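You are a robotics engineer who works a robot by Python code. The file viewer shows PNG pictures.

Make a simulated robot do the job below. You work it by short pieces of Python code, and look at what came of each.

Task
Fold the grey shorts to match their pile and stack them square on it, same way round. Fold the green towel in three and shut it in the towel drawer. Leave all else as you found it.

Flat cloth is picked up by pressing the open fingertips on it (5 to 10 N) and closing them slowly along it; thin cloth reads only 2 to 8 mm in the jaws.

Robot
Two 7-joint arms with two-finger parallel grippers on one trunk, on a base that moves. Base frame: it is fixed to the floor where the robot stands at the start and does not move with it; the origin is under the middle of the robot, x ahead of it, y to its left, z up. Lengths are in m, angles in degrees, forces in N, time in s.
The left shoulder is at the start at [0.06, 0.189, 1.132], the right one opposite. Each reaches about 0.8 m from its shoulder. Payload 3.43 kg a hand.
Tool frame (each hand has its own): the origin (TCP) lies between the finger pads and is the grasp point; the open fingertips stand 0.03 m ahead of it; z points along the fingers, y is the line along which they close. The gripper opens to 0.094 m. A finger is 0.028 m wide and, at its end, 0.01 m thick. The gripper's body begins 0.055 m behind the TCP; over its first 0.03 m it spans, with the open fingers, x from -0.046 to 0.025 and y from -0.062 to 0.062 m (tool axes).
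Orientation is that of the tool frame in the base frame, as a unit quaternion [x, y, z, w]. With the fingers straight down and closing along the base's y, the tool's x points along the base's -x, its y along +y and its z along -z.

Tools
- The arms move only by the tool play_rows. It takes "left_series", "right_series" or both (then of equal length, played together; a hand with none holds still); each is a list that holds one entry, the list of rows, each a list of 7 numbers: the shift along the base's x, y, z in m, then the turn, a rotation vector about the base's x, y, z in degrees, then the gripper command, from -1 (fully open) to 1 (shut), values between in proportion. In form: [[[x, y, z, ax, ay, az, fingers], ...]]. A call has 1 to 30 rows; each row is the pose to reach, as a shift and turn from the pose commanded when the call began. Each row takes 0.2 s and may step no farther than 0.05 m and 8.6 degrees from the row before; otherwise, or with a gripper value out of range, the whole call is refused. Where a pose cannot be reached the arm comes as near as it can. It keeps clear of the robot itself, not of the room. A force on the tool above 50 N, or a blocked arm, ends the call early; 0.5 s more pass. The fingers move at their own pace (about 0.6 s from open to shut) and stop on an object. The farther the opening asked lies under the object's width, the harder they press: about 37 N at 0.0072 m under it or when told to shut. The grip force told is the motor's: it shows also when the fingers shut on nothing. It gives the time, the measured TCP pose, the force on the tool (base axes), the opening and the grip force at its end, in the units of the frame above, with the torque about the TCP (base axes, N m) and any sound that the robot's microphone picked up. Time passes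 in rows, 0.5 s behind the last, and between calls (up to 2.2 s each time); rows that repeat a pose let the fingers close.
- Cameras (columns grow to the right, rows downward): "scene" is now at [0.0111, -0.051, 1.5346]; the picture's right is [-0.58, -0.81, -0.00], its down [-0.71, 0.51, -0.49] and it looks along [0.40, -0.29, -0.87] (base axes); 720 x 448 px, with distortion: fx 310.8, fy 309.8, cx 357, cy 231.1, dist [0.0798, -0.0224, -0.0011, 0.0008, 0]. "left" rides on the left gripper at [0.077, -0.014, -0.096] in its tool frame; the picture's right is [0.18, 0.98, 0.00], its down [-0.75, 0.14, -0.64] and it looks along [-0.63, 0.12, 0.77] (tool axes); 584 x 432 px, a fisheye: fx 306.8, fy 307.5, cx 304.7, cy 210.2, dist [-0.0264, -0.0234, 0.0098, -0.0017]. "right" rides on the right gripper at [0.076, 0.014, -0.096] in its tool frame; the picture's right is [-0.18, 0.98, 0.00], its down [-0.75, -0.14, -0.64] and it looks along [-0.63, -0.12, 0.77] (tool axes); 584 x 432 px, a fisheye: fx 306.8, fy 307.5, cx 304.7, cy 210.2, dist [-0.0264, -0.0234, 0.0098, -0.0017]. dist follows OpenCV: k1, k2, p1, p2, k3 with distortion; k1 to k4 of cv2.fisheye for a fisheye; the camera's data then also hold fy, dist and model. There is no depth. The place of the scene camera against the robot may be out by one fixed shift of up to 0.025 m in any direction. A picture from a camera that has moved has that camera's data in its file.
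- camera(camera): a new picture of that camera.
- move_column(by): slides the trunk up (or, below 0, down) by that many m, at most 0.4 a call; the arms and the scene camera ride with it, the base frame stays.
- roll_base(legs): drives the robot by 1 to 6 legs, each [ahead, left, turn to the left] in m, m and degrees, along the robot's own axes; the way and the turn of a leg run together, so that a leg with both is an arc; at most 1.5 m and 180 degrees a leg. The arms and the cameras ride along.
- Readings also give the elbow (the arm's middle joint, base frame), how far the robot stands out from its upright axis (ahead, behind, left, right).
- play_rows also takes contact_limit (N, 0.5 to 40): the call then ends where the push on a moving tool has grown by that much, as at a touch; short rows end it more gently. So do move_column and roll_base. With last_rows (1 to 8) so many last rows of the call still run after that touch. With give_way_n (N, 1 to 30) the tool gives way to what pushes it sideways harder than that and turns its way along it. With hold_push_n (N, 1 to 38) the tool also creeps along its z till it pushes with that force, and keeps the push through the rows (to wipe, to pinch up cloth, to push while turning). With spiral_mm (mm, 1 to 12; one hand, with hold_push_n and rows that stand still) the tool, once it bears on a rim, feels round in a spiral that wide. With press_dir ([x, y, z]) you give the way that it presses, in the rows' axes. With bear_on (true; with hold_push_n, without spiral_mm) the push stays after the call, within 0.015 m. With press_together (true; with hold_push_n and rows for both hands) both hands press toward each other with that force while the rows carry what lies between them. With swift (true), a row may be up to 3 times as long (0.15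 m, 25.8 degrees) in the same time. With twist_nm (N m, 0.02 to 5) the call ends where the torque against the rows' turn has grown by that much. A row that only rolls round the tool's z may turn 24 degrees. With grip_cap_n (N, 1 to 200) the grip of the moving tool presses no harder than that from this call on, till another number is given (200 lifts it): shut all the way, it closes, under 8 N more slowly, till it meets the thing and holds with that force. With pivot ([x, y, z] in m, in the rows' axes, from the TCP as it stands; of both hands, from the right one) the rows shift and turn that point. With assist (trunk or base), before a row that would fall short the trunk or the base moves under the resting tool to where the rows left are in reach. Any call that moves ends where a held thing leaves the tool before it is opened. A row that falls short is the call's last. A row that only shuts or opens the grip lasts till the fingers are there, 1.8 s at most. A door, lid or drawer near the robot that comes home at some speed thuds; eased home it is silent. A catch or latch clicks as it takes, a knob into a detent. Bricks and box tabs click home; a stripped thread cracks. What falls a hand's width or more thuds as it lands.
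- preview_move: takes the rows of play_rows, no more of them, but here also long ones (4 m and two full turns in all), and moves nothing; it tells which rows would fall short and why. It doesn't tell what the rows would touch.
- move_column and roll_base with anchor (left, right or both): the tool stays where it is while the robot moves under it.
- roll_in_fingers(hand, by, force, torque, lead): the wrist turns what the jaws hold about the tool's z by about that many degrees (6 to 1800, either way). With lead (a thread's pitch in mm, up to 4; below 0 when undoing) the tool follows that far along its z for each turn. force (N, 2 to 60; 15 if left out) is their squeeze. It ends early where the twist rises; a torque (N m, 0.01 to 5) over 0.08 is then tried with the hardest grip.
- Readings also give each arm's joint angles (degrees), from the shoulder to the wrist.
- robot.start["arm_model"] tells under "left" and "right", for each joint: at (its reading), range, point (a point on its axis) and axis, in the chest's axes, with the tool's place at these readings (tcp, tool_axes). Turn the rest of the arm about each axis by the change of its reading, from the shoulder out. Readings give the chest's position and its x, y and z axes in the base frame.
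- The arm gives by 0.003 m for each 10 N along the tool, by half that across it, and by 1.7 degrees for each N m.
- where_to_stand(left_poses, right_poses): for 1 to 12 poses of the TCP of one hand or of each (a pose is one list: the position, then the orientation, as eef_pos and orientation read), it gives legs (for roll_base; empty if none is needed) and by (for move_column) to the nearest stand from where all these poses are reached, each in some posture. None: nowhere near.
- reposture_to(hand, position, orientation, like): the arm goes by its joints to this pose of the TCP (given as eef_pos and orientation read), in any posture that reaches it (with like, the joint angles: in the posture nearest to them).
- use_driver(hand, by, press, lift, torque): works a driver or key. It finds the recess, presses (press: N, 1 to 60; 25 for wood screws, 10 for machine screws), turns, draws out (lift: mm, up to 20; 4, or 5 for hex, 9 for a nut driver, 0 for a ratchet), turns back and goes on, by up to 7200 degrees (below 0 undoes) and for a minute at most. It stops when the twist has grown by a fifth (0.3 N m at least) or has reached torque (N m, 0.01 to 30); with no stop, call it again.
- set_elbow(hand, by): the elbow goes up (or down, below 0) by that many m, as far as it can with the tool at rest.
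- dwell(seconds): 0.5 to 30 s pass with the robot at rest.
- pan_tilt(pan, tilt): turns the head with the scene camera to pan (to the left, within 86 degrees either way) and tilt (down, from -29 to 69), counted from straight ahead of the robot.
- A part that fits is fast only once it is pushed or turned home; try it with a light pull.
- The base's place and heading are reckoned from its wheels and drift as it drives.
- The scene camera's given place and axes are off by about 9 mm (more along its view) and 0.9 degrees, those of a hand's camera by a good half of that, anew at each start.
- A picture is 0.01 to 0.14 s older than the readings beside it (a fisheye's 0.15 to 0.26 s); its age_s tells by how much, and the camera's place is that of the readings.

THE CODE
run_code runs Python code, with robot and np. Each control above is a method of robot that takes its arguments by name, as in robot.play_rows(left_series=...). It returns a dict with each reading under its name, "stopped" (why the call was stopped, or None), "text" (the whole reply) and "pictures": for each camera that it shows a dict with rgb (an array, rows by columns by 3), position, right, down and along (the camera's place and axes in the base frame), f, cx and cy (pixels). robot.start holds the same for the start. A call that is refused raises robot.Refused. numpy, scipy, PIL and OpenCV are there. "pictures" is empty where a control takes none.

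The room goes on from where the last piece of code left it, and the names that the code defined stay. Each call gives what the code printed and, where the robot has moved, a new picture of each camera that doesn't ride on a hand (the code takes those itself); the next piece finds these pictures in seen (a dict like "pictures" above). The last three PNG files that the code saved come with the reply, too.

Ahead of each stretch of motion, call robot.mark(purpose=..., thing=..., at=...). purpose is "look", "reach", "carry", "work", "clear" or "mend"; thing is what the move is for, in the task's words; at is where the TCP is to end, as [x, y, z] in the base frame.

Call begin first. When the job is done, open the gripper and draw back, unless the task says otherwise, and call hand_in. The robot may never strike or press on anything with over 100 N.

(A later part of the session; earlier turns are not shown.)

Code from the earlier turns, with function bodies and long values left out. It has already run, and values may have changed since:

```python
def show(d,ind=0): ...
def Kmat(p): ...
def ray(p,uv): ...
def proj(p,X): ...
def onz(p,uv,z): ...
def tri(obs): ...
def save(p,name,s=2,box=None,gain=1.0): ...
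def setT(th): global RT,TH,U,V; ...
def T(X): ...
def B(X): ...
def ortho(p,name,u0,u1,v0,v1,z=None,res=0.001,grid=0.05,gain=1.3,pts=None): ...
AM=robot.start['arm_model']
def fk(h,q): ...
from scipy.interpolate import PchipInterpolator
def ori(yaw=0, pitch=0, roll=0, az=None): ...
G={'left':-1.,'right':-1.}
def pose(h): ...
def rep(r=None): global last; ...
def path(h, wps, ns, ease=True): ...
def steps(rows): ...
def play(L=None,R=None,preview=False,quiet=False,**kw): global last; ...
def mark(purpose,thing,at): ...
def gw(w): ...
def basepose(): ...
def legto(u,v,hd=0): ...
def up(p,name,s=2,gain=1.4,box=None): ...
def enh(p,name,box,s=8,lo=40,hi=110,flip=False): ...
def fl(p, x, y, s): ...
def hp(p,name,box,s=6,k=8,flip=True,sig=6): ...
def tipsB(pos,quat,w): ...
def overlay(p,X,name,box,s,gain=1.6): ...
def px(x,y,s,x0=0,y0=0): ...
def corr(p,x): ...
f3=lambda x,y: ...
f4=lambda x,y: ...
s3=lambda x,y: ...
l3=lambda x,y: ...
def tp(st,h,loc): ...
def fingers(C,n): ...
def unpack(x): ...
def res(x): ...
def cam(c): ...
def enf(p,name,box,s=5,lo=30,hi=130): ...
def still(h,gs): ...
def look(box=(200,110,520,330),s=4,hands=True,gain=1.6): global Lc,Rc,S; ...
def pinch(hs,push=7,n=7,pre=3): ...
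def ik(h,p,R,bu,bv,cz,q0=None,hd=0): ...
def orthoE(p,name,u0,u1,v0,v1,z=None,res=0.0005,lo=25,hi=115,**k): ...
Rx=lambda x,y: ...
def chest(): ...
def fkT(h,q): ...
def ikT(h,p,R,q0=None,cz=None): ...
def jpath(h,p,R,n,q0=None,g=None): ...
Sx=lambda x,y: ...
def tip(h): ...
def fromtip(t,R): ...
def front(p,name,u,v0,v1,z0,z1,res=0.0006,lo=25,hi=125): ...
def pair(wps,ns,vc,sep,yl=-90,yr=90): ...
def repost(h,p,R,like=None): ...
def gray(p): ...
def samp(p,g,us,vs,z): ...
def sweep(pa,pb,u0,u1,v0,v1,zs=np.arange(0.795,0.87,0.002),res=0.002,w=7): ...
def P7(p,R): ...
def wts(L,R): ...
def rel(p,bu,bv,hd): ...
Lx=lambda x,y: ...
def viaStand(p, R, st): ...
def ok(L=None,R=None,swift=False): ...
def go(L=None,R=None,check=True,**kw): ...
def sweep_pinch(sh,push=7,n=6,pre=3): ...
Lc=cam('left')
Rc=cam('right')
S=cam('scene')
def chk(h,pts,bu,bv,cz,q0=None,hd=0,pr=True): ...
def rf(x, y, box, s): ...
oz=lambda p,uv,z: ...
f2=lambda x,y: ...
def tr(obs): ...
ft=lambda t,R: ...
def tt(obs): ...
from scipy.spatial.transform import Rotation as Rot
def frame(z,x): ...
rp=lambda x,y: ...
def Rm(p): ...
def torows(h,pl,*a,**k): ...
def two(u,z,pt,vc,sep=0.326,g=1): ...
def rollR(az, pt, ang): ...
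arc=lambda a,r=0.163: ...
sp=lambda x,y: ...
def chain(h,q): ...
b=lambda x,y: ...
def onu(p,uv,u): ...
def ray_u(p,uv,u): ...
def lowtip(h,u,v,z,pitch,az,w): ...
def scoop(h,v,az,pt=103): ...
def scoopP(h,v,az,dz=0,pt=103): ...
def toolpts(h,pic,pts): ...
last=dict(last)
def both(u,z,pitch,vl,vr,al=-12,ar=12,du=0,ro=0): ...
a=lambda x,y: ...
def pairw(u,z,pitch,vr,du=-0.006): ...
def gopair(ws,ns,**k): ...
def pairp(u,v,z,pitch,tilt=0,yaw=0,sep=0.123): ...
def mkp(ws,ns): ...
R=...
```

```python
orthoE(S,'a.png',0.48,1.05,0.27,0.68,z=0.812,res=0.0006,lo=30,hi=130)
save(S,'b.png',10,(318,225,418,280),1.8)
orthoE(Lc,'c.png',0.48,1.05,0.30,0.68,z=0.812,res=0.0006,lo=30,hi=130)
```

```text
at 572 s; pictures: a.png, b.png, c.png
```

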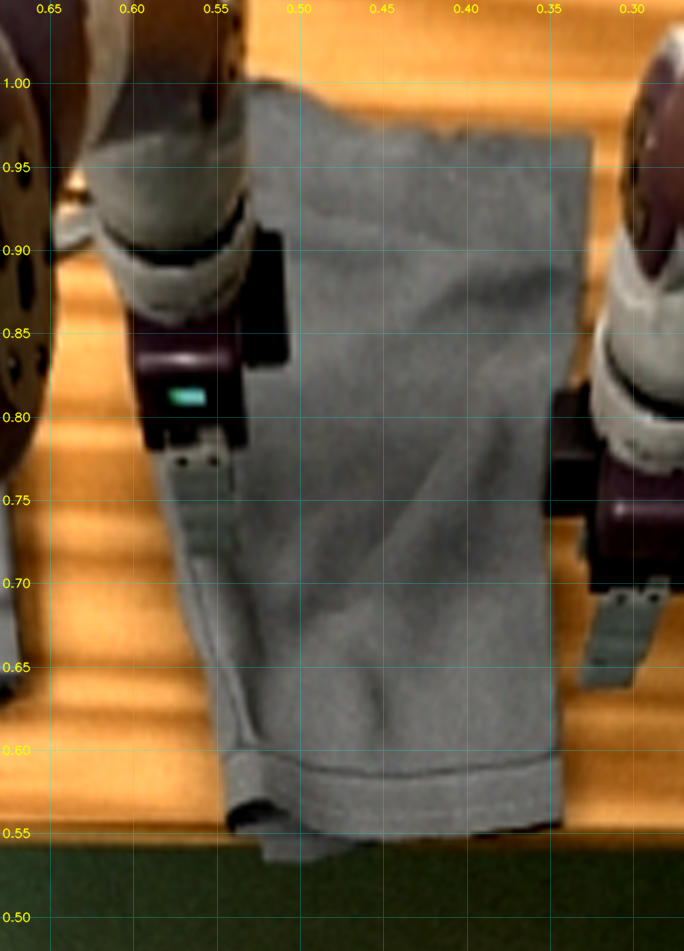

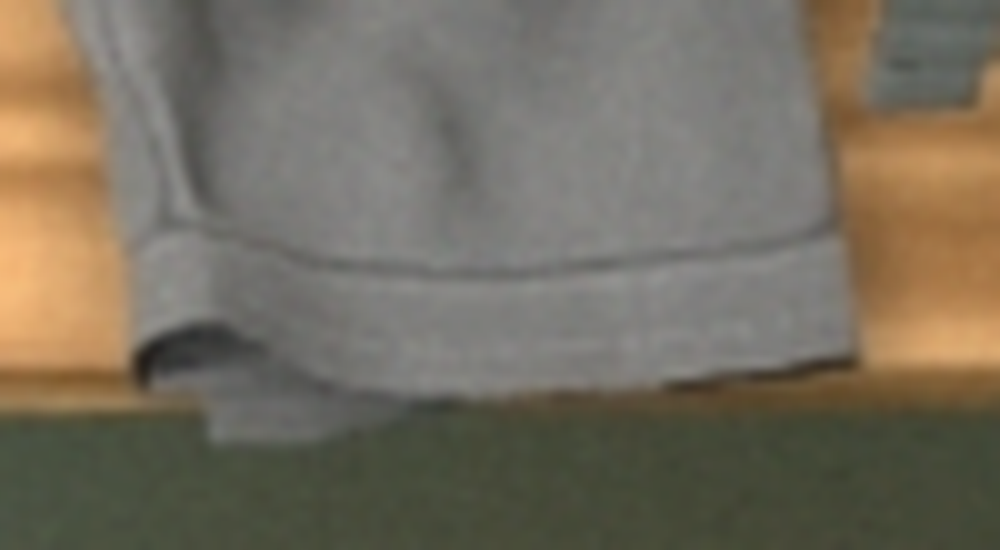

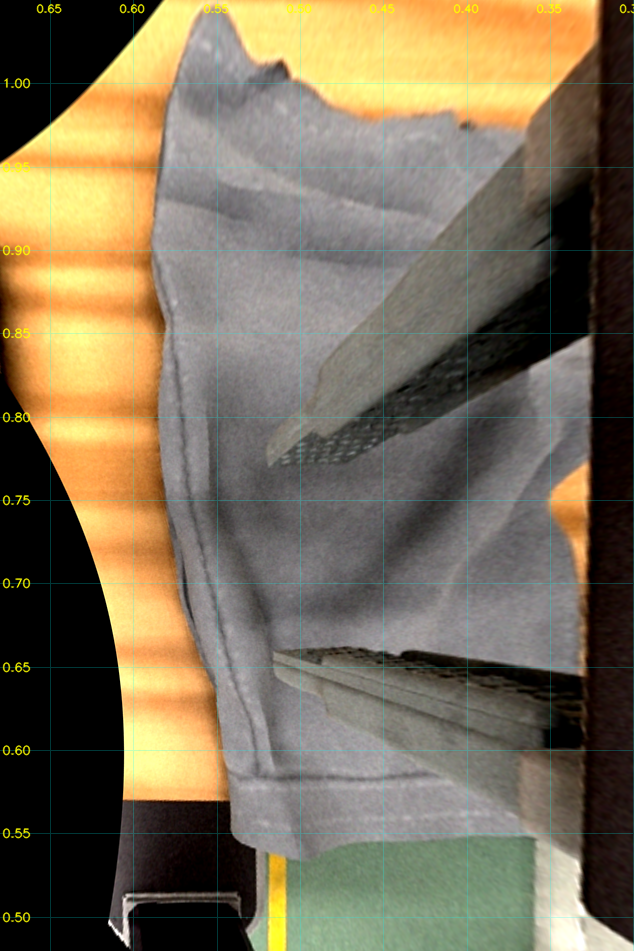

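```python
orthoE(Rc,'a.png',0.48,1.05,0.27,0.62,z=0.808,res=0.0006,lo=30,hi=140)
for nm,p,pts,z in [('R band corner',Rc,[(371,664)],0.809),('R table edge',Rc,[(401,668),(410,770),(423,860)],0.803),('L table edge',Lc,[(921,700),(918,780),(912,860)],0.803),('L band',Lc,[(968,692),(990,610),(965,535),(945,440),(925,368)],0.815)]:
    print(nm,[oz(p,f2(*q),z) for q in pts])
print([oz(S,(318+x/10,225+y/10),z) for x,y,z in [(210,440,0.805),(320,442,0.805),(420,405,0.807),(850,360,0.809),(140,380,0.81),(50,375,0.803),(950,372,0.803)]])
print(tt([(S,(318+85.5,225+35.8)),(Rc,f2(371,664))]))
```

```text
R band corner [[0.554, 0.344, 0.809]]
R table edge [[0.564, 0.344, 0.803], [0.564, 0.303, 0.803], [0.565, 0.269, 0.803]]
L table edge [[0.565, 0.541, 0.803], [0.565, 0.574, 0.803], [0.563, 0.605, 0.803]]
L band [[0.55, 0.541, 0.815], [0.536, 0.505, 0.815], [0.545, 0.47, 0.815], [0.547, 0.416, 0.815], [0.549, 0.366, 0.815]]
[[0.536, 0.521, 0.805], [0.535, 0.491, 0.805], [0.545, 0.463, 0.807], [0.556, 0.344, 0.809], [0.552, 0.541, 0.81], [0.558, 0.567, 0.803], [0.555, 0.315, 0.803]]
(array([0.555, 0.343, 0.813]), [0.0, 0.0])
at 572 s; pictures: a.png
```

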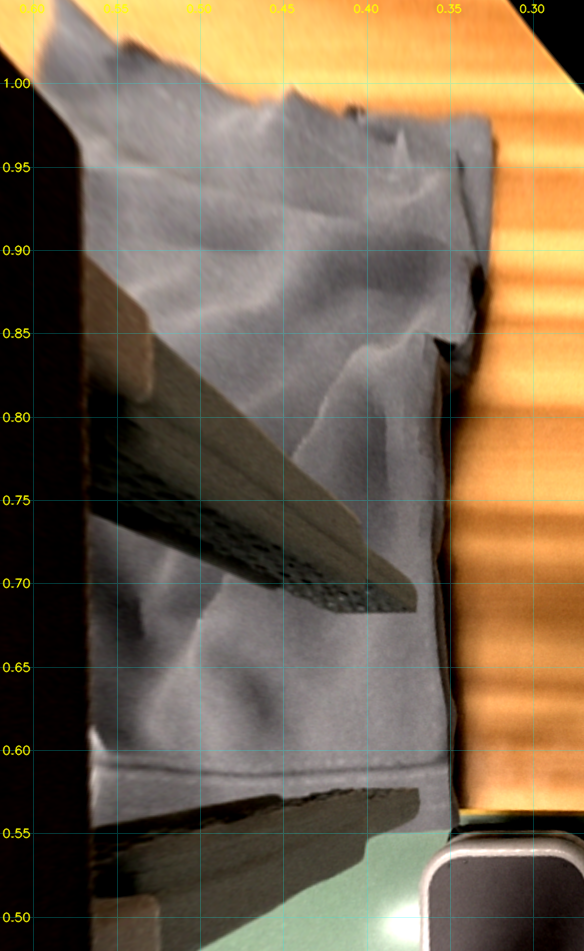

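```python
for bu in (0.0,0.04):
  for pt in (70,80,90):
    l,r=both(0.562,0.808,pt,0.50,0.377,al=-10,ar=14)
    print(bu,pt)
    chk('left',[l[:2]],bu,0.44,1.158,q0=[-20,10,30,90,0,-30,-70]);chk('right',[r[:2]],bu,0.44,1.158,q0=[-20,10,30,90,0,-30,-70])
print(AM['left']['range'])
```

```text
0.0 70
    left ([-18, 58, 51, 73, 8, -72, -90], 0.0003)
    right ([-14, 57, 52, 73, 0, -72, -90], 0.0003)
0.0 80
    left ([-18, 66, 51, 67, 8, -83, -90], 0.0004)
    right ([-14, 66, 51, 67, 0, -84, -90], 0.0004)
0.0 90
    left ([-18, 76, 48, 60, 8, -93, -90], 0.0004)
    right ([-14, 76, 48, 59, 0, -94, -90], 0.0004)
0.04 70
    left ([-20, 55, 57, 77, 10, -78, -89], 0.0003)
    right ([-16, 54, 58, 76, 2, -78, -90], 0.0003)
0.04 80
    left ([-21, 63, 56, 70, 11, -89, -88], 0.0004)
    right ([-16, 63, 57, 70, 2, -90, -90], 0.0004)
0.04 90
    left ([-21, 74, 53, 63, 11, -99, -88], 0.0004)
    right ([-16, 73, 54, 62, 2, -100, -90], 0.0004)
[[-129.0, 129.0], [-18.0, 155.0], [-26.0, 95.0], [2.0, 147.0], [-164.0, 164.0], [-115.0, 55.0], [-172.0, 172.0]]
at 572 s; pictures: none, as the robot has not moved
```

```python
mark('reach','grey shorts',(0.495,0.44,0.818))
rep(robot.roll_base(legs=[legto(0.0,0.44,0)]))
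l,r=both(0.528,0.810,80,0.506,0.369,al=-10,ar=14)
l1,r1=both(0.505,0.86,45,0.522,0.345,al=-12,ar=16)
L=path('left',[(l1[0],l1[1],gw(0.065)),(l[0],l[1],gw(0.07))],[7,6])
R=path('right',[(r1[0],r1[1],gw(0.065)),(r[0],r[1],gw(0.07))],[7,6])
bp=basepose()
chk('left',[x[:2] for x in L],*bp[0],1.158,hd=bp[1]);chk('right',[x[:2] for x in R],*bp[0],1.158,hd=bp[1])
print(ok(L,R))
```

```text
t 573.6 stopped: None | base [0.1383, 0.4148, -18.5] chest z 1.1581
  left [0.56   0.5261 0.9227] z [ 0.05  0.01 -1.  ] y [1.   0.06 0.05] F [-0.3  0.4  0.1] w 0.0627 gf 0.0 q [-12.4, 40.4, 40.0, 48.5, -1.5, 48.1, -73.8]
  right [0.4828 0.3192 0.9302] z [-0.  0. -1.] y [-1.   -0.01  0.  ] F [ 0.2 -0.2  0. ] w 0.0576 gf 0.0 q [-8.8, 29.5, 34.6, 79.9, 0.3, 35.9, -81.7]
  >> stops so far: 1
    left ([-13, 33, 47, 55, -3, 36, -74], 0.0001)
    left ([-13, 25, 54, 62, -6, 25, -73], 0.0001)
    left ([-14, 18, 61, 66, -11, 14, -69], 0.0002)
    left ([-14, 8, 78, 60, -22, 8, -59], 0.0007)
    left ([-14, 14, 66, 78, 15, -11, -98], 0.0016)
    left ([-14, 13, 72, 78, 6, -21, -92], 0.0002)
    left ([-14, 14, 76, 77, 3, -31, -91], 0.0001)
    left ([-14, 16, 79, 75, 3, -41, -91], 0.0001)
    left ([-15, 20, 82, 71, 4, -50, -91], 0.0001)
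    left ([-16, 26, 84, 66, 5, -58, -91], 0.0001)
    left ([-17, 33, 85, 59, 6, -66, -90], 0.0001)
    left ([-18, 42, 85, 52, 7, -73, -90], 0.0001)
    left ([-19, 52, 82, 44, 8, -79, -90], 0.0001)
    right ([-9, 27, 37, 82, 0, 27, -84], 0.0001)
    right ([-10, 24, 41, 85, 1, 16, -86], 0.0001)
    right ([-10, 21, 47, 87, 6, 6, -93], 0.0004)
    right ([-10, 24, 44, 94, -10, -7, -78], 0.001)
    right ([-10, 23, 48, 94, -7, -18, -84], 0.0001)
    right ([-10, 24, 52, 94, -6, -29, -87], 0.0001)
    right ([-10, 25, 56, 93, -7, -39, -89], 0.0001)
    right ([-10, 28, 59, 90, -6, -49, -90], 0.0001)
    right ([-11, 32, 62, 87, -4, -58, -90], 0.0001)
    right ([-12, 37, 65, 82, -3, -66, -90], 0.0001)
    right ([-13, 44, 66, 76, -2, -74, -90], 0.0001)
    right ([-13, 51, 66, 69, -1, -80, -90], 0.0001)
    right ([-14, 59, 65, 62, 0, -86, -90], 0.0001)
NOT OK [(np.float64(0.0178), np.float64(6.35)), (np.float64(0.0137), np.float64(6.78))] left hand would fall short: row 7, 8, 9, 10, 11, 12, 13 (row 7: joint 3, 5 at its end (1 is at the shoulder); short by 0.008 m and 6.0 degrees; another posture of the arm reaches the last pose; with assist the robot looks for a place from which the rows are in reach)
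right hand would fall short: row 6, 7, 8, 9, 10, 11, 12, 13 (row 6: joint 3, 7 at its end (1 is at the shoulder); short by 0.009 m and 7.0 degrees; another posture of the arm reaches the last pose; with assist the robot looks for a place from which the rows are in reach)
False
at 574 s; pictures: scene
```

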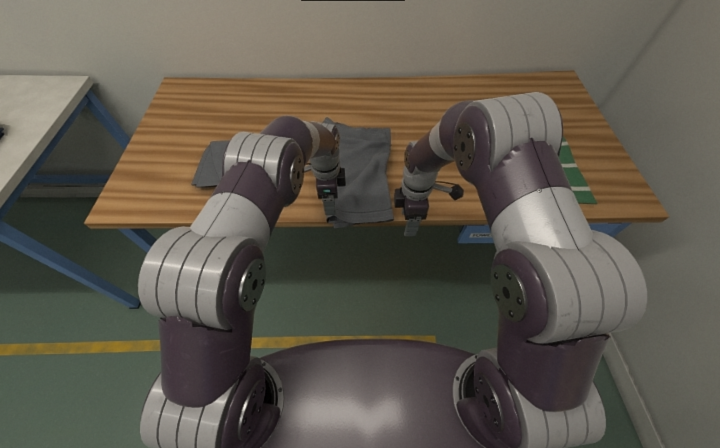

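```python
L=jpath('left',l[0],l[1],12,q0=[-18,60,51,67,8,-83,-90],g=gw(0.07));R=jpath('right',r[0],r[1],12,q0=[-14,60,51,67,0,-83,-90],g=gw(0.07))
for a,b in zip(L,R): print(np.round(a[0]+a[1].apply([0,0,.03]),3),np.round(b[0]+b[1].apply([0,0,.03]),3))
print(ok(L,R))
```

```text
jpath left [-19.  63.  57.  70.   9. -89. -89.] 0.0
jpath right [-14.  63.  57.  70.   0. -90. -90.] 0.0
[0.575 0.515 0.863] [0.505 0.326 0.873]
[0.586 0.504 0.838] [0.524 0.332 0.85 ]
[0.594 0.496 0.817] [0.54  0.339 0.83 ]
[0.6   0.489 0.8  ] [0.554 0.345 0.814]
[0.602 0.485 0.787] [0.564 0.351 0.801]
[0.601 0.483 0.779] [0.571 0.356 0.793]
[0.598 0.483 0.774] [0.574 0.36  0.788]
[0.59  0.485 0.774] [0.573 0.364 0.786]
[0.58  0.489 0.778] [0.568 0.367 0.788]
[0.566 0.494 0.785] [0.558 0.369 0.792]
[0.549 0.5   0.796] [0.545 0.369 0.8  ]
[0.528 0.506 0.81 ] [0.528 0.369 0.81 ]
True
at 574 s; pictures: scene
```

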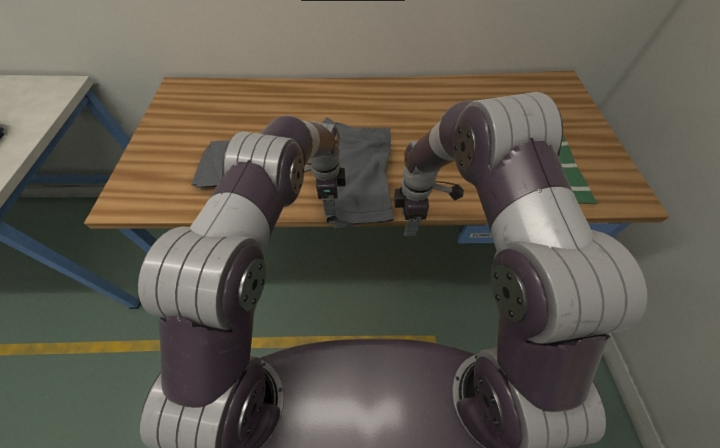

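```python
def planepath(h,tips,pitches,ns,g1):
    p0,R0=pose(h);t0=p0+R0.apply([0,0,0.03]);bp=basepose();sg=1 if h=='left' else -1
    tk=np.r_[0,np.cumsum(ns)];t=np.arange(1,tk[-1]+1)
    TT=PchipInterpolator(tk,np.array([t0]+list(tips)))(t)
    pit0=np.degrees(np.arcsin(R0.as_matrix()[0,2])) if R0.as_matrix()[2,2]<0 else 90
    PP=np.interp(t,tk,[pit0]+list(pitches));o=[];q=last[h+'_joint angles']
    for k,(tp,pt) in enumerate(zip(TT,PP)):
        az=-sg*12
        for it in range(3):
            R=ori(-90*sg+az,pt,az=az);q,e=ik(h,ft(tp,R),R,*bp[0],last['chest position'][2],q0=[q[0],q[1],q[2],q[3],0,q[5],-88],hd=bp[1]);az=sg*q[0]+bp[1]
        R=ori(-90*sg+az,pt,az=az);o.append((ft(tp,R),R,G[h]+(g1-G[h])*(k+1)/len(t)))
    return o
L=planepath('left',[(0.515,0.52,0.86),(0.525,0.506,0.812)],[45,80],[6,6],gw(0.07))
R=planepath('right',[(0.505,0.345,0.86),(0.525,0.369,0.812)],[45,80],[6,6],gw(0.07))
chk('left',[x[:2] for x in L],*bp[0],1.158,hd=bp[1]);chk('right',[x[:2] for x in R],*bp[0],1.158,hd=bp[1])
print(ok(L,R))
```

```text
left ([-12, 32, 48, 55, 0, 35, -90], 0.0002)
    left ([-12, 24, 55, 62, 0, 21, -90], 0.0001)
    left ([-12, 19, 62, 67, 0, 9, -90], 0.0001)
    left ([-13, 15, 68, 71, 0, -4, -90], 0.0001)
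    left ([-13, 13, 73, 73, 0, -17, -90], 0.0001)
    left ([-13, 13, 78, 72, 0, -28, -90], 0.0001)
    left ([-13, 15, 82, 70, -1, -38, -90], 0.0001)
    left ([-13, 19, 85, 67, -1, -47, -90], 0.0001)
    left ([-13, 25, 87, 62, -2, -56, -90], 0.0001)
    left ([-13, 32, 88, 56, -2, -64, -90], 0.0001)
    left ([-13, 40, 88, 49, -3, -72, -90], 0.0001)
    left ([-13, 50, 86, 42, -4, -78, -90], 0.0001)
    right ([-10, 27, 38, 83, 0, 25, -90], 0.0001)
    right ([-10, 23, 42, 86, 0, 13, -90], 0.0001)
    right ([-11, 20, 49, 87, 3, 1, -93], 0.0011)
    right ([-11, 19, 54, 89, 0, -11, -90], 0.0001)
    right ([-12, 19, 59, 89, 0, -24, -90], 0.0001)
    right ([-12, 21, 64, 87, 0, -37, -90], 0.0001)
    right ([-12, 24, 67, 85, 0, -46, -90], 0.0001)
    right ([-13, 28, 70, 81, -1, -55, -90], 0.0001)
    right ([-13, 33, 72, 76, -1, -63, -90], 0.0001)
    right ([-13, 40, 73, 70, -2, -71, -90], 0.0001)
    right ([-13, 47, 74, 63, -3, -78, -90], 0.0001)
    right ([-13, 55, 72, 56, -4, -84, -90], 0.0001)
NOT OK [(np.float64(0.0164), np.float64(16.46)), (np.float64(0.0123), np.float64(11.81))] every row is in reach
False
at 574 s; pictures: scene
```

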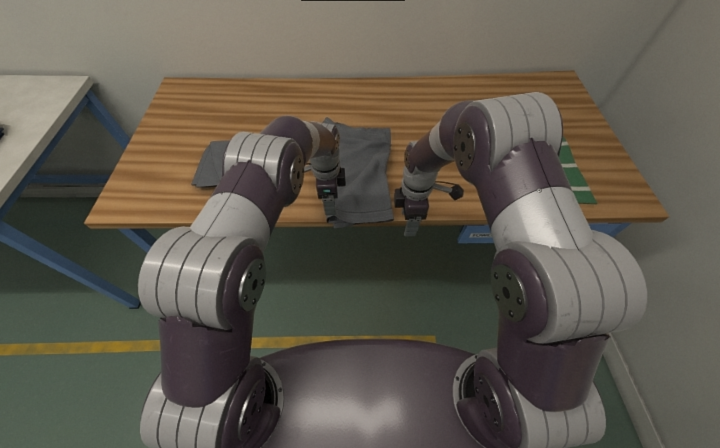

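```python
def blendroll(h,P):
    p0,R0=pose(h);n=len(P)
    rv=(P[0][1].inv()*R0).as_rotvec(degrees=True)[2]
    return [(p,R*Rot.from_euler('z',rv*(1-(k+1)/n),degrees=True),g) for k,(p,R,g) in enumerate(P)]
L=blendroll('left',L);R=blendroll('right',R)
go(L,R)
look((290,170,450,290),6)
```

```text
t 577.1 stopped: None | base [0.1384, 0.4147, -18.5] chest z 1.1577
  left [0.496  0.5143 0.8175] z [ 0.94 -0.28 -0.18] y [ 0.17 -0.05  0.98] F [-0.9  0.4  0.9] w 0.0689 gf 0.1 q [-13.7, 51.2, 80.8, 49.1, -3.0, -81.0, -90.0]
  right [0.4969 0.3598 0.8161] z [ 0.94  0.28 -0.17] y [-0.17 -0.05 -0.98] F [ 0.9 -0.2  0.2] w 0.0695 gf 0.1 q [-11.8, 55.4, 71.6, 58.6, -4.3, -85.6, -90.3]
  >> left joints allow a turn about the tool's z of: [80.0, -260.0]
  >> right joints allow a turn about the tool's z of: [260.0, -80.0]
  >> stops so far: 1
at 577 s; pictures: scene, s.png, l.png, r.png
```

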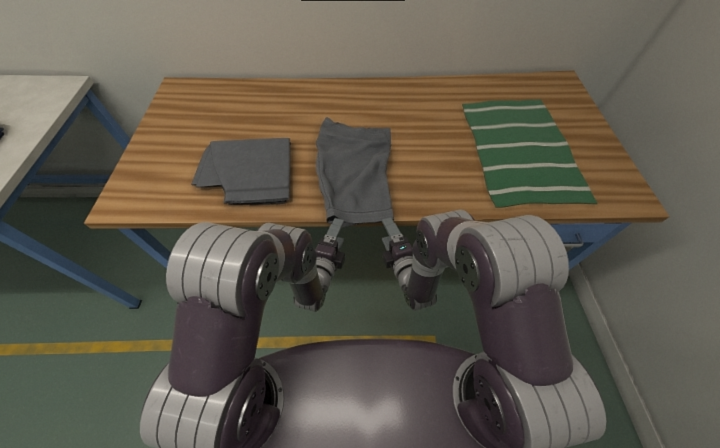

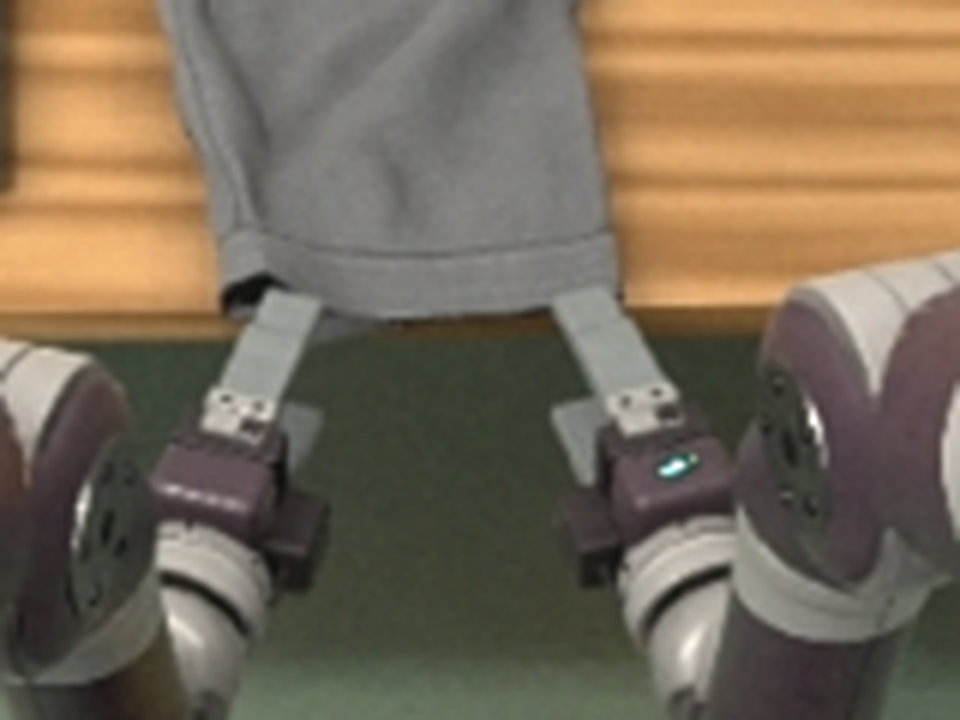

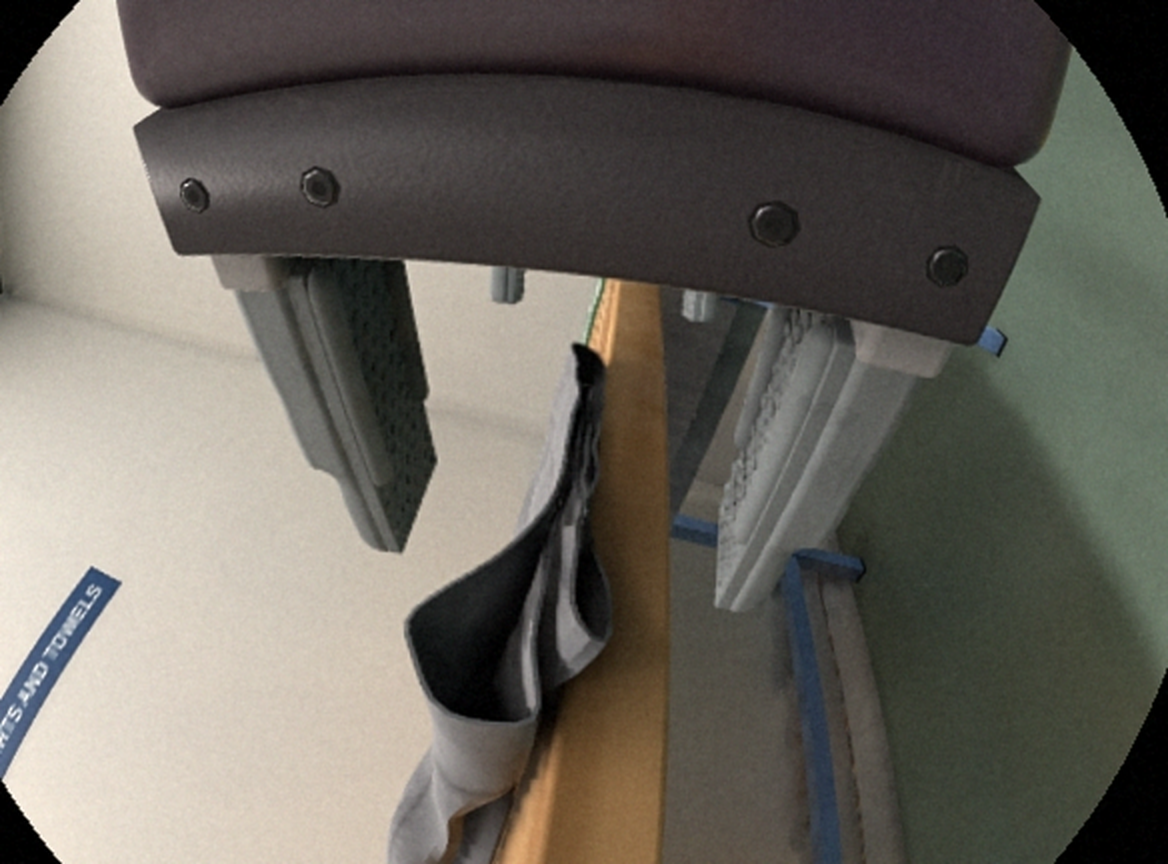

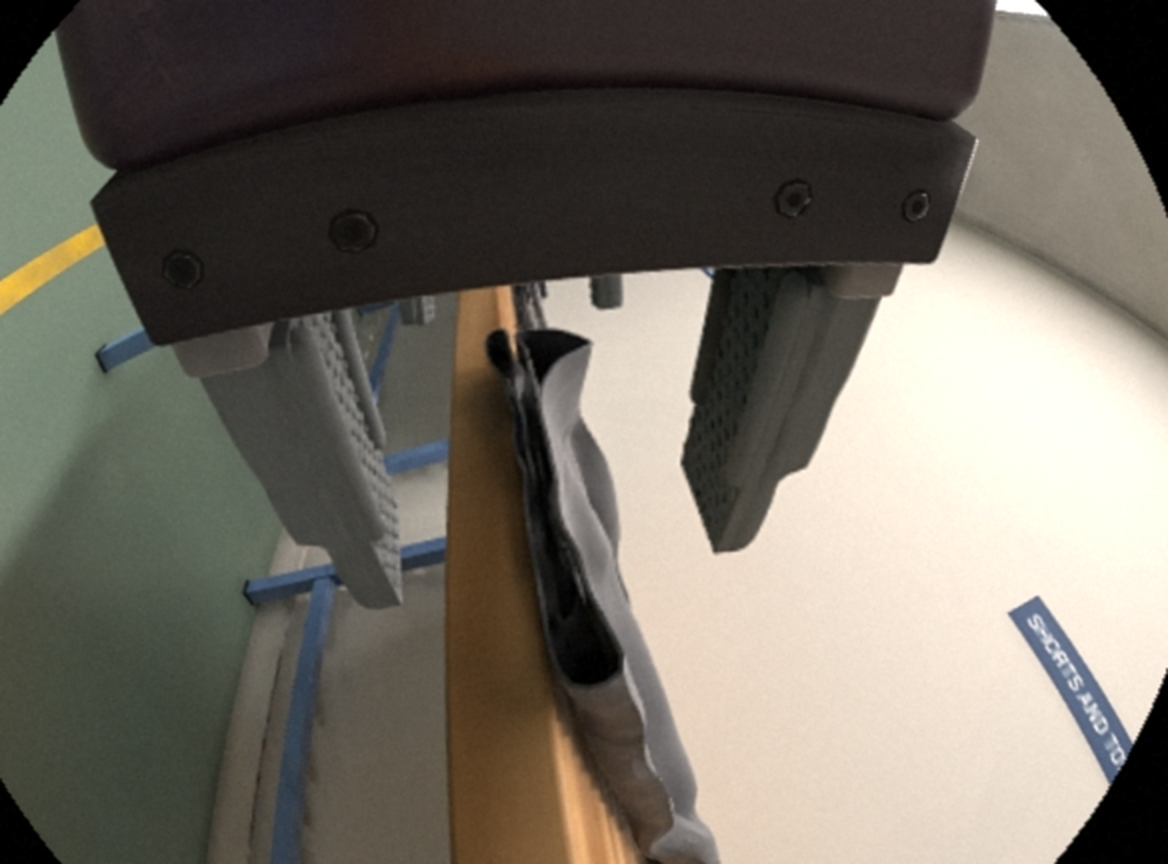

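```python
for nm,a,b in [('loop top',(408,625),(591,344)),('low corner',(603,648),(492,334)),('top corner',(535,715),(521,333)),('fold top',(573,345),(620,672)),('fold bot',(601,362),(565,680))]:
    print(nm,tt([(Lc,f2(*a)),(Rc,f2(*b))]))
print('table top edge',[oz(S,(290+x/6,170+y/6),0.803) for x,y in [(100,314),(200,313),(660,308),(750,307)]])
print('under edge L',[oz(Lc,f2(*q),0.775) for q in [(660,300),(668,500),(668,700),(660,860)]])
print('under edge R',[oz(Rc,f2(*q),0.775) for q in [(458,300),(447,500),(446,700),(452,860)]])
print('upper tips',tt([(S,(290+295/6,170+293/6)),(Rc,f2(606,306))]),tt([(S,(290+580/6,170+290/6)),(Lc,f2(507,302))]))
for h in ('left','right'):
    p,R=pose(h);M=R.as_matrix();upv=M[:,1]*np.sign(M[2,1]);print(h,p+0.03*M[:,2]+upv*0.04)
```

```text
loop top (array([0.555, 0.52 , 0.842]), [0.001, 0.001])
low corner (array([0.539, 0.523, 0.798]), [0.0005, 0.0005])
top corner (array([0.549, 0.539, 0.81 ]), [0.001, 0.001])
fold top (array([0.553, 0.345, 0.819]), [0.0013, 0.0013])
fold bot (array([0.557, 0.348, 0.805]), [0.0008, 0.0008])
table top edge [[0.557, 0.605, 0.803], [0.556, 0.555, 0.803], [0.554, 0.322, 0.803], [0.554, 0.277, 0.803]]
under edge L [[0.553, 0.249, 0.775], [0.555, 0.442, 0.775], [0.555, 0.524, 0.775], [0.556, 0.568, 0.775]]
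under edge R [[0.555, 0.629, 0.775], [0.55, 0.424, 0.775], [0.549, 0.344, 0.775], [0.548, 0.301, 0.775]]
upper tips (array([0.533, 0.504, 0.851]), [0.0016, 0.0016]) (array([0.531, 0.367, 0.853]), [0.0003, 0.0003])
left [0.5311 0.504  0.8515]
right [0.5319 0.3701 0.8503]
at 577 s; pictures: none, as the robot has not moved
```

```python
mark('reach','grey shorts',(0.53,0.44,0.825))
L=path('left',[lowtip('left',0.545,0.501,0.786,82,-12,0.07)],[2]);R=path('right',[lowtip('right',0.545,0.378,0.786,82,12,0.07)],[2])
go(L,R,quiet=True)
L=path('left',[lowtip('left',0.566,0.499,0.788,82,-12,0.07)],[5]);R=path('right',[lowtip('right',0.566,0.380,0.788,82,12,0.07)],[5])
go(L,R,contact_limit=3)
def lowt(h):
    p,R=pose(h);M=R.as_matrix();upv=M[:,1]*np.sign(M[2,1]);return np.round(p+0.03*M[:,2]-upv*last[h+'_width']/2,4)
print(lowt('left'),lowt('right'))
look((290,170,450,290),6)
```

```text
t 579.5 stopped: stopped in row 5 (right hand): the force on the tool changed by as much as was asked; the commanded pose now lies on the row's line, as far along as the tool got | base [0.1385, 0.4147, -18.5] chest z 1.1577
  left [0.5331 0.5054 0.8251] z [ 0.97 -0.21 -0.14] y [ 0.13 -0.03  0.99] F [-0.7  0.4  0.3] w 0.0689 gf 0.0 q [-16.8, 54.6, 75.7, 45.1, 4.4, -77.5, -90.6]
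  right [0.5332 0.3729 0.8258] z [ 0.97  0.2  -0.14] y [-0.14 -0.03 -0.99] F [ 0.2 -0.6 -0.2] w 0.0695 gf 0.0 q [-16.2, 57.3, 67.1, 55.0, 4.7, -81.4, -90.1]
  >> left joints allow a turn about the tool's z of: [80.0, -260.0]
  >> right joints allow a turn about the tool's z of: [260.0, -80.0]
  >> stops so far: 1
  >> stopped in row 5 (right hand): the force on the tool changed by as much as was asked; the commanded pose now lies on the row's line, as far along as the tool got
[0.5576 0.5003 0.7869] [0.5575 0.378  0.7872]
at 580 s; pictures: scene, s.png, l.png, r.png
```

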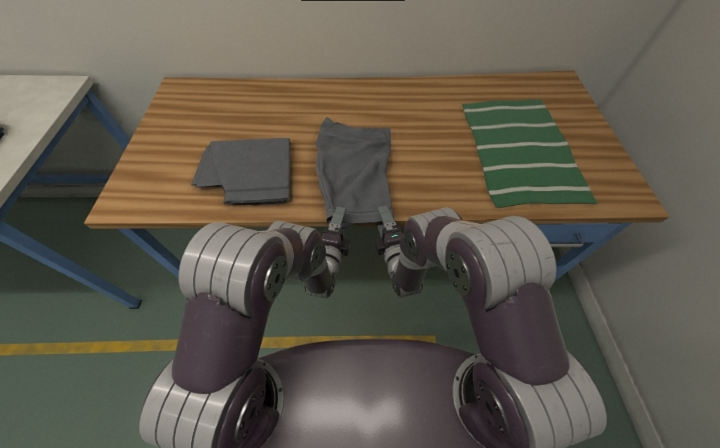

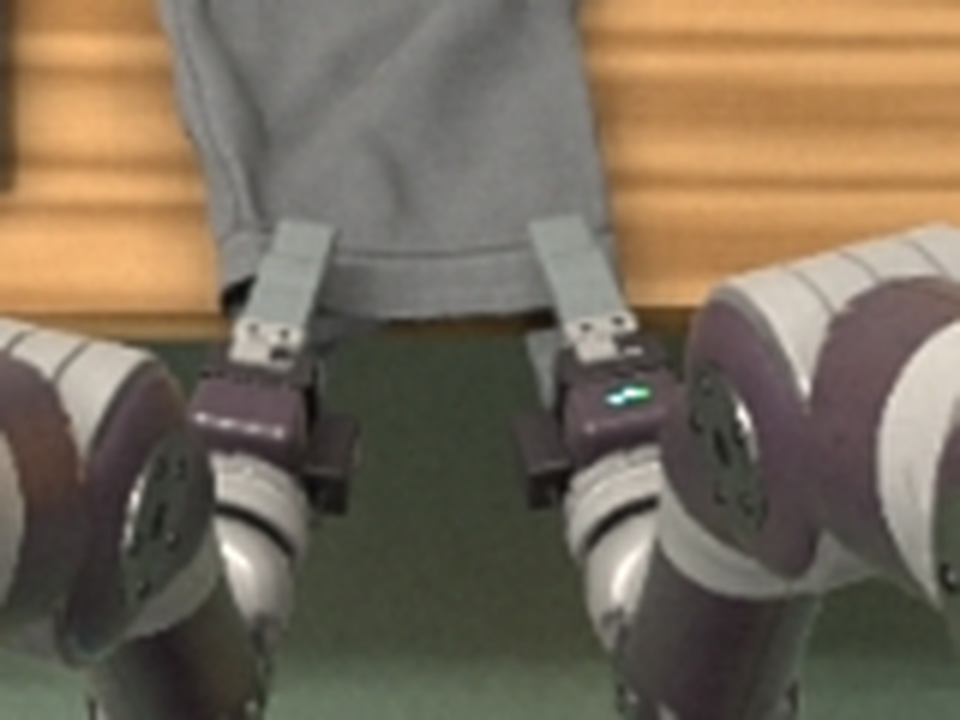

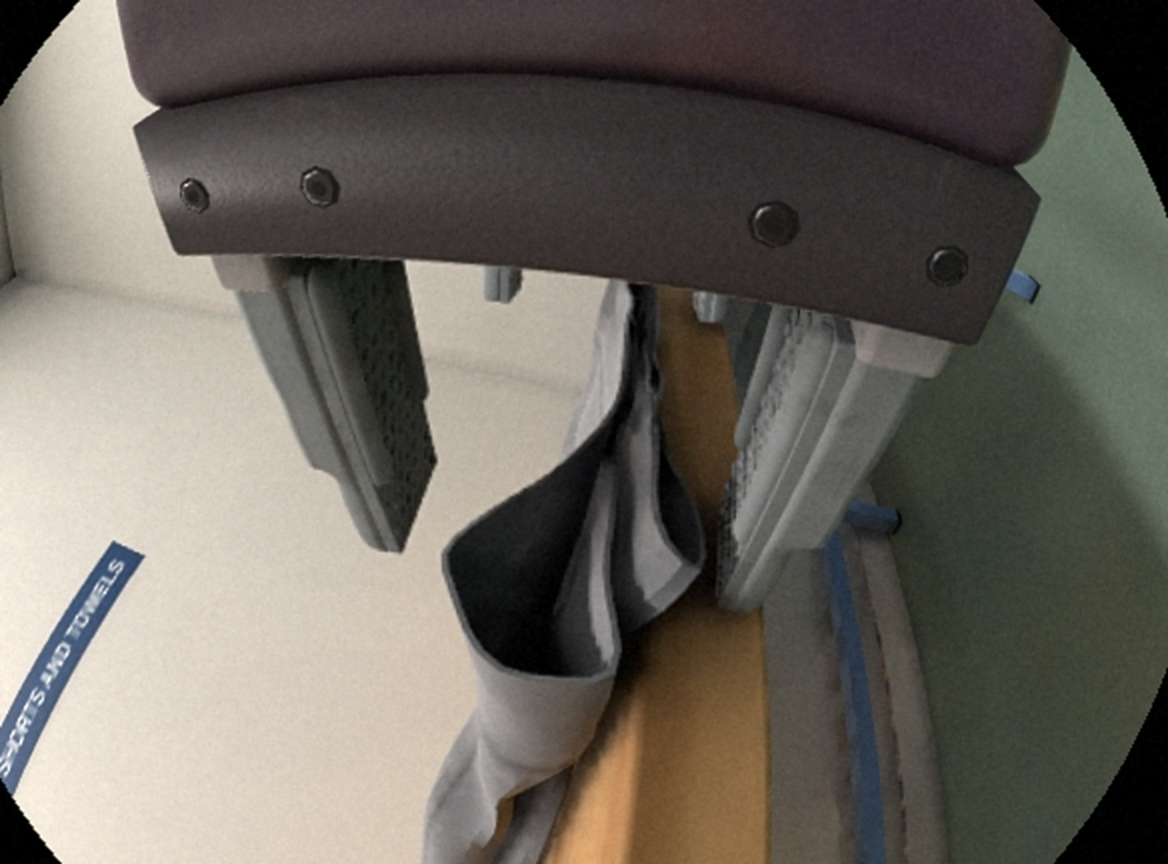

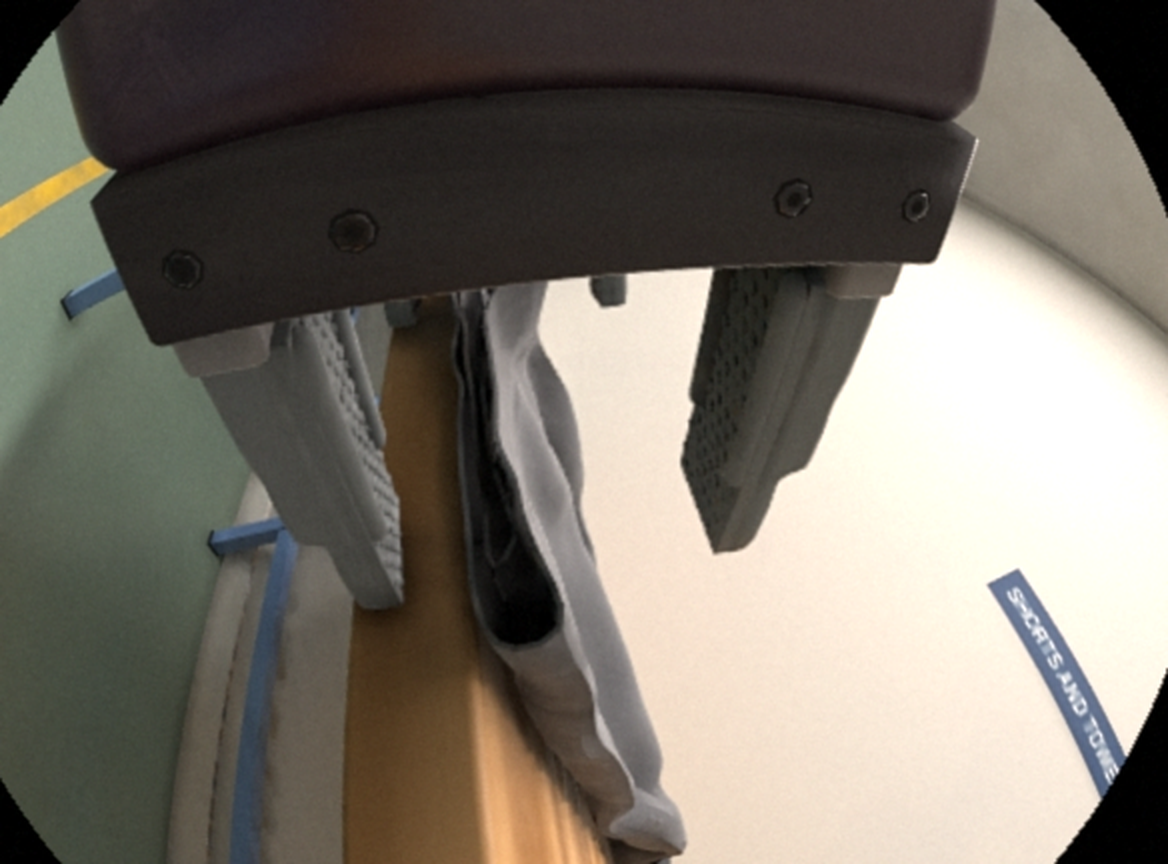

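```python
def lp(h,v,az): return [lowtip(h,0.5572,v,0.806,84,az,0.066),lowtip(h,0.5585,v,0.8175,84,az,0.06),lowtip(h,0.578,v-0.02*np.tan(np.radians(-az))*0.5,0.8175,83,az,0.056)]
L=path('left',lp('left',0.501,-12),[2,2,3]);R=path('right',lp('right',0.378,12),[2,2,3])
go(L,R,contact_limit=6)
print(lowt('left'),lowt('right'))
look((290,170,450,290),6)
```

```text
t 582.0 stopped: None | base [0.1384, 0.4147, -18.5] chest z 1.1577
  left [0.5526 0.5045 0.8492] z [ 0.97 -0.2  -0.12] y [ 0.12 -0.02  0.99] F [-0.8  0.2  0.9] w 0.0559 gf 0.3 q [-16.1, 50.7, 74.8, 46.7, 4.0, -75.3, -90.4]
  right [0.5523 0.3752 0.849 ] z [ 0.97  0.21 -0.11] y [-0.11 -0.02 -0.99] F [ 0.4 -0.1  0. ] w 0.0566 gf 0.0 q [-15.4, 54.3, 66.1, 55.9, 3.7, -79.8, -90.2]
  >> left joints allow a turn about the tool's z of: [80.0, -260.0]
  >> right joints allow a turn about the tool's z of: [260.0, -80.0]
  >> stops so far: 1
[0.5784 0.499  0.8178] [0.5783 0.3807 0.8175]
at 582 s; pictures: scene, s.png, l.png, r.png
```

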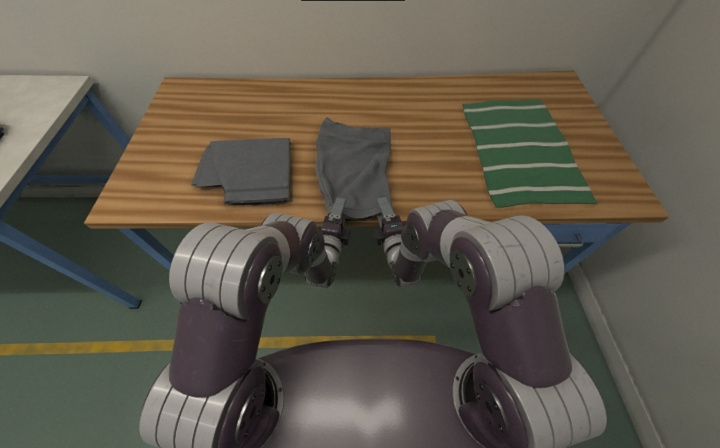

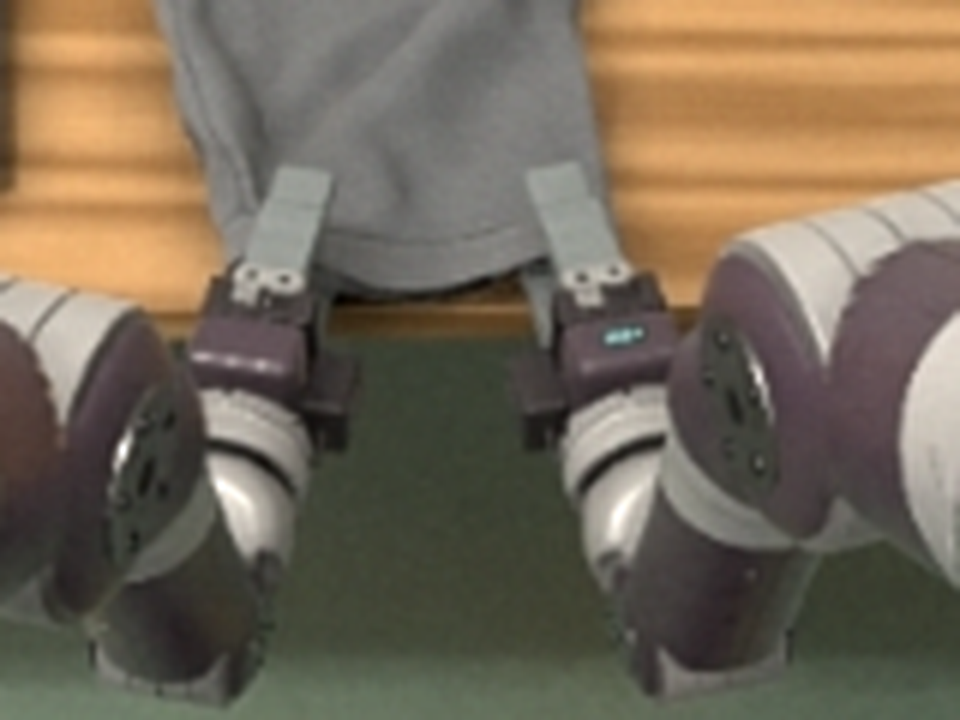

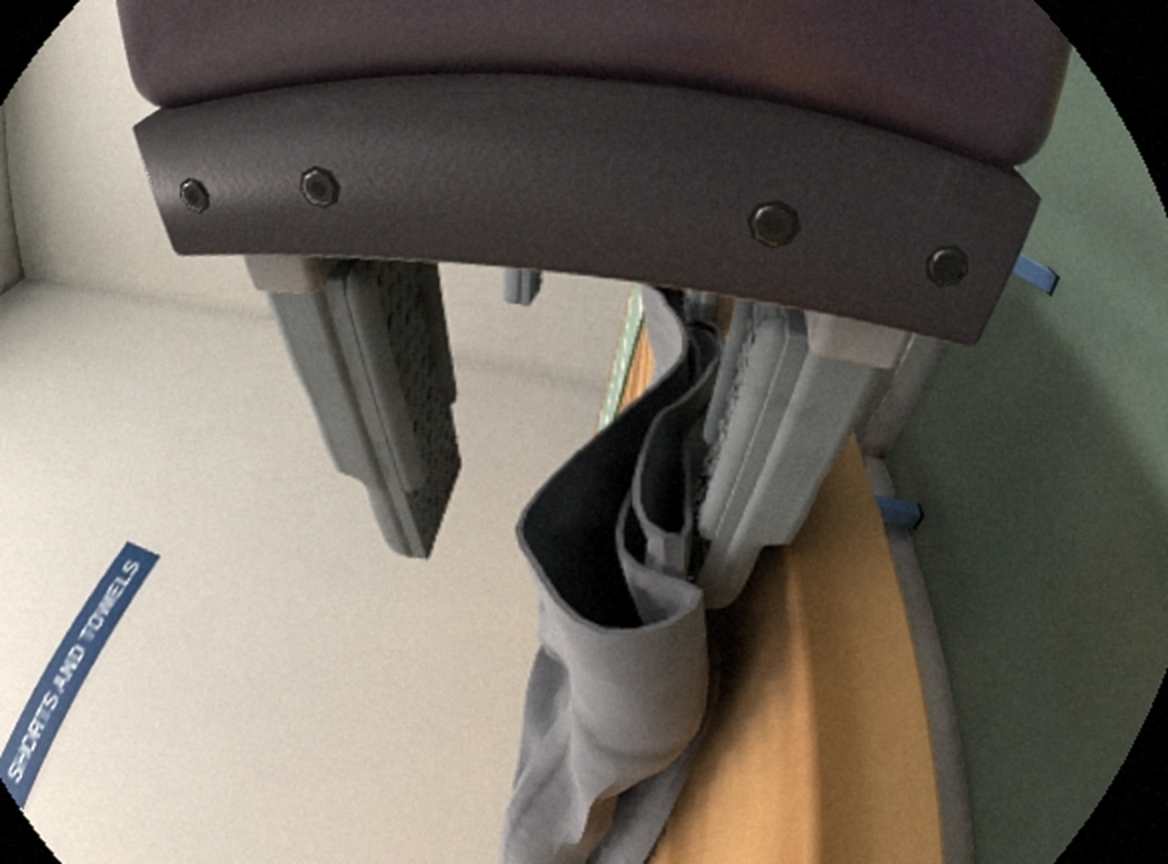

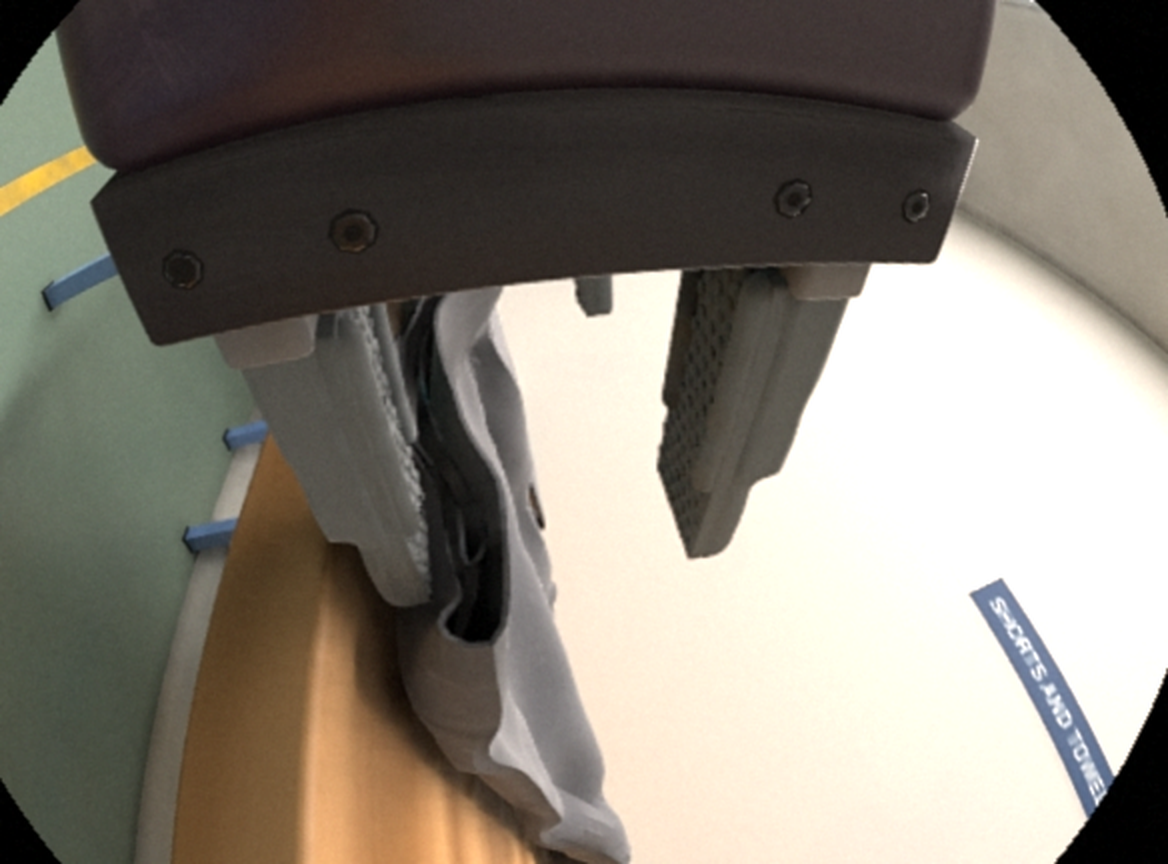

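```python
def ray_v(p,uv,v):
    a=np.array(oz(p,uv,0.7));c=T(np.array(p['position']))
    X,_=onz(p,uv,0.7);a=T(X);d=a-c
    return np.round(c+d*(v-c[1])/d[1],3).tolist()
print('L loop top',ray_v(Lc,f2(518,530),0.519),'2nd layer',ray_v(Lc,f2(620,530),0.515),'low corner',ray_v(Lc,f2(668,533),0.523),'top corner',ray_v(Lc,f2(700,588),0.538))
print('R fold top',ray_v(Rc,f2(495,641),0.346),'bot',ray_v(Rc,f2(442,622),0.35),'inner',ray_v(Rc,f2(475,560),0.362))
print([oz(S,(290+x/6,170+y/6),z) for x,y,z in [(400,293,0.814),(520,258,0.83),(335,275,0.825)]])
```

```text
Traceback (most recent call last):
  File "code239", line 5, in <module>
    print('L loop top',ray_v(Lc,f2(518,530),0.519),'2nd layer',ray_v(Lc,f2(620,530),0.515),'low corner',ray_v(Lc,f2(668,533),0.523),'top corner',ray_v(Lc,f2(700,588),0.538))
                       ~~~~~^^^^^^^^^^^^^^^^^^^^^^
  File "code239", line 3, in ray_v
    X,_=onz(p,uv,0.7);a=T(X);d=a-c
    ^^^
ValueError: not enough values to unpack (expected 2, got 1)
at 582 s; pictures: none, as the robot has not moved
```

```python
def ray_v(p,uv,v):
    c=T(np.array(p['position']));a=T(onz(p,uv,0.7)[0]);d=a-c
    return np.round(c+d*(v-c[1])/d[1],3).tolist()
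print('L loop top',ray_v(Lc,f2(518,530),0.519),'2nd layer',ray_v(Lc,f2(620,530),0.515),'low corner',ray_v(Lc,f2(668,533),0.523),'top corner',ray_v(Lc,f2(700,588),0.538))
print('R fold top',ray_v(Rc,f2(495,641),0.346),'bot',ray_v(Rc,f2(442,622),0.35),'inner',ray_v(Rc,f2(475,560),0.362))
print([oz(S,(290+x/6,170+y/6),z) for x,y,z in [(400,293,0.814),(520,258,0.83),(335,275,0.825)]])
```

```text
L loop top [0.56, 0.519, 0.855] 2nd layer [0.558, 0.515, 0.836] low corner [0.548, 0.523, 0.83] top corner [0.543, 0.538, 0.826]
R fold top [0.567, 0.346, 0.831] bot [0.564, 0.35, 0.822] inner [0.562, 0.362, 0.829]
[[0.559, 0.453, 0.814], [0.568, 0.393, 0.83], [0.563, 0.485, 0.825]]
at 582 s; pictures: none, as the robot has not moved
```

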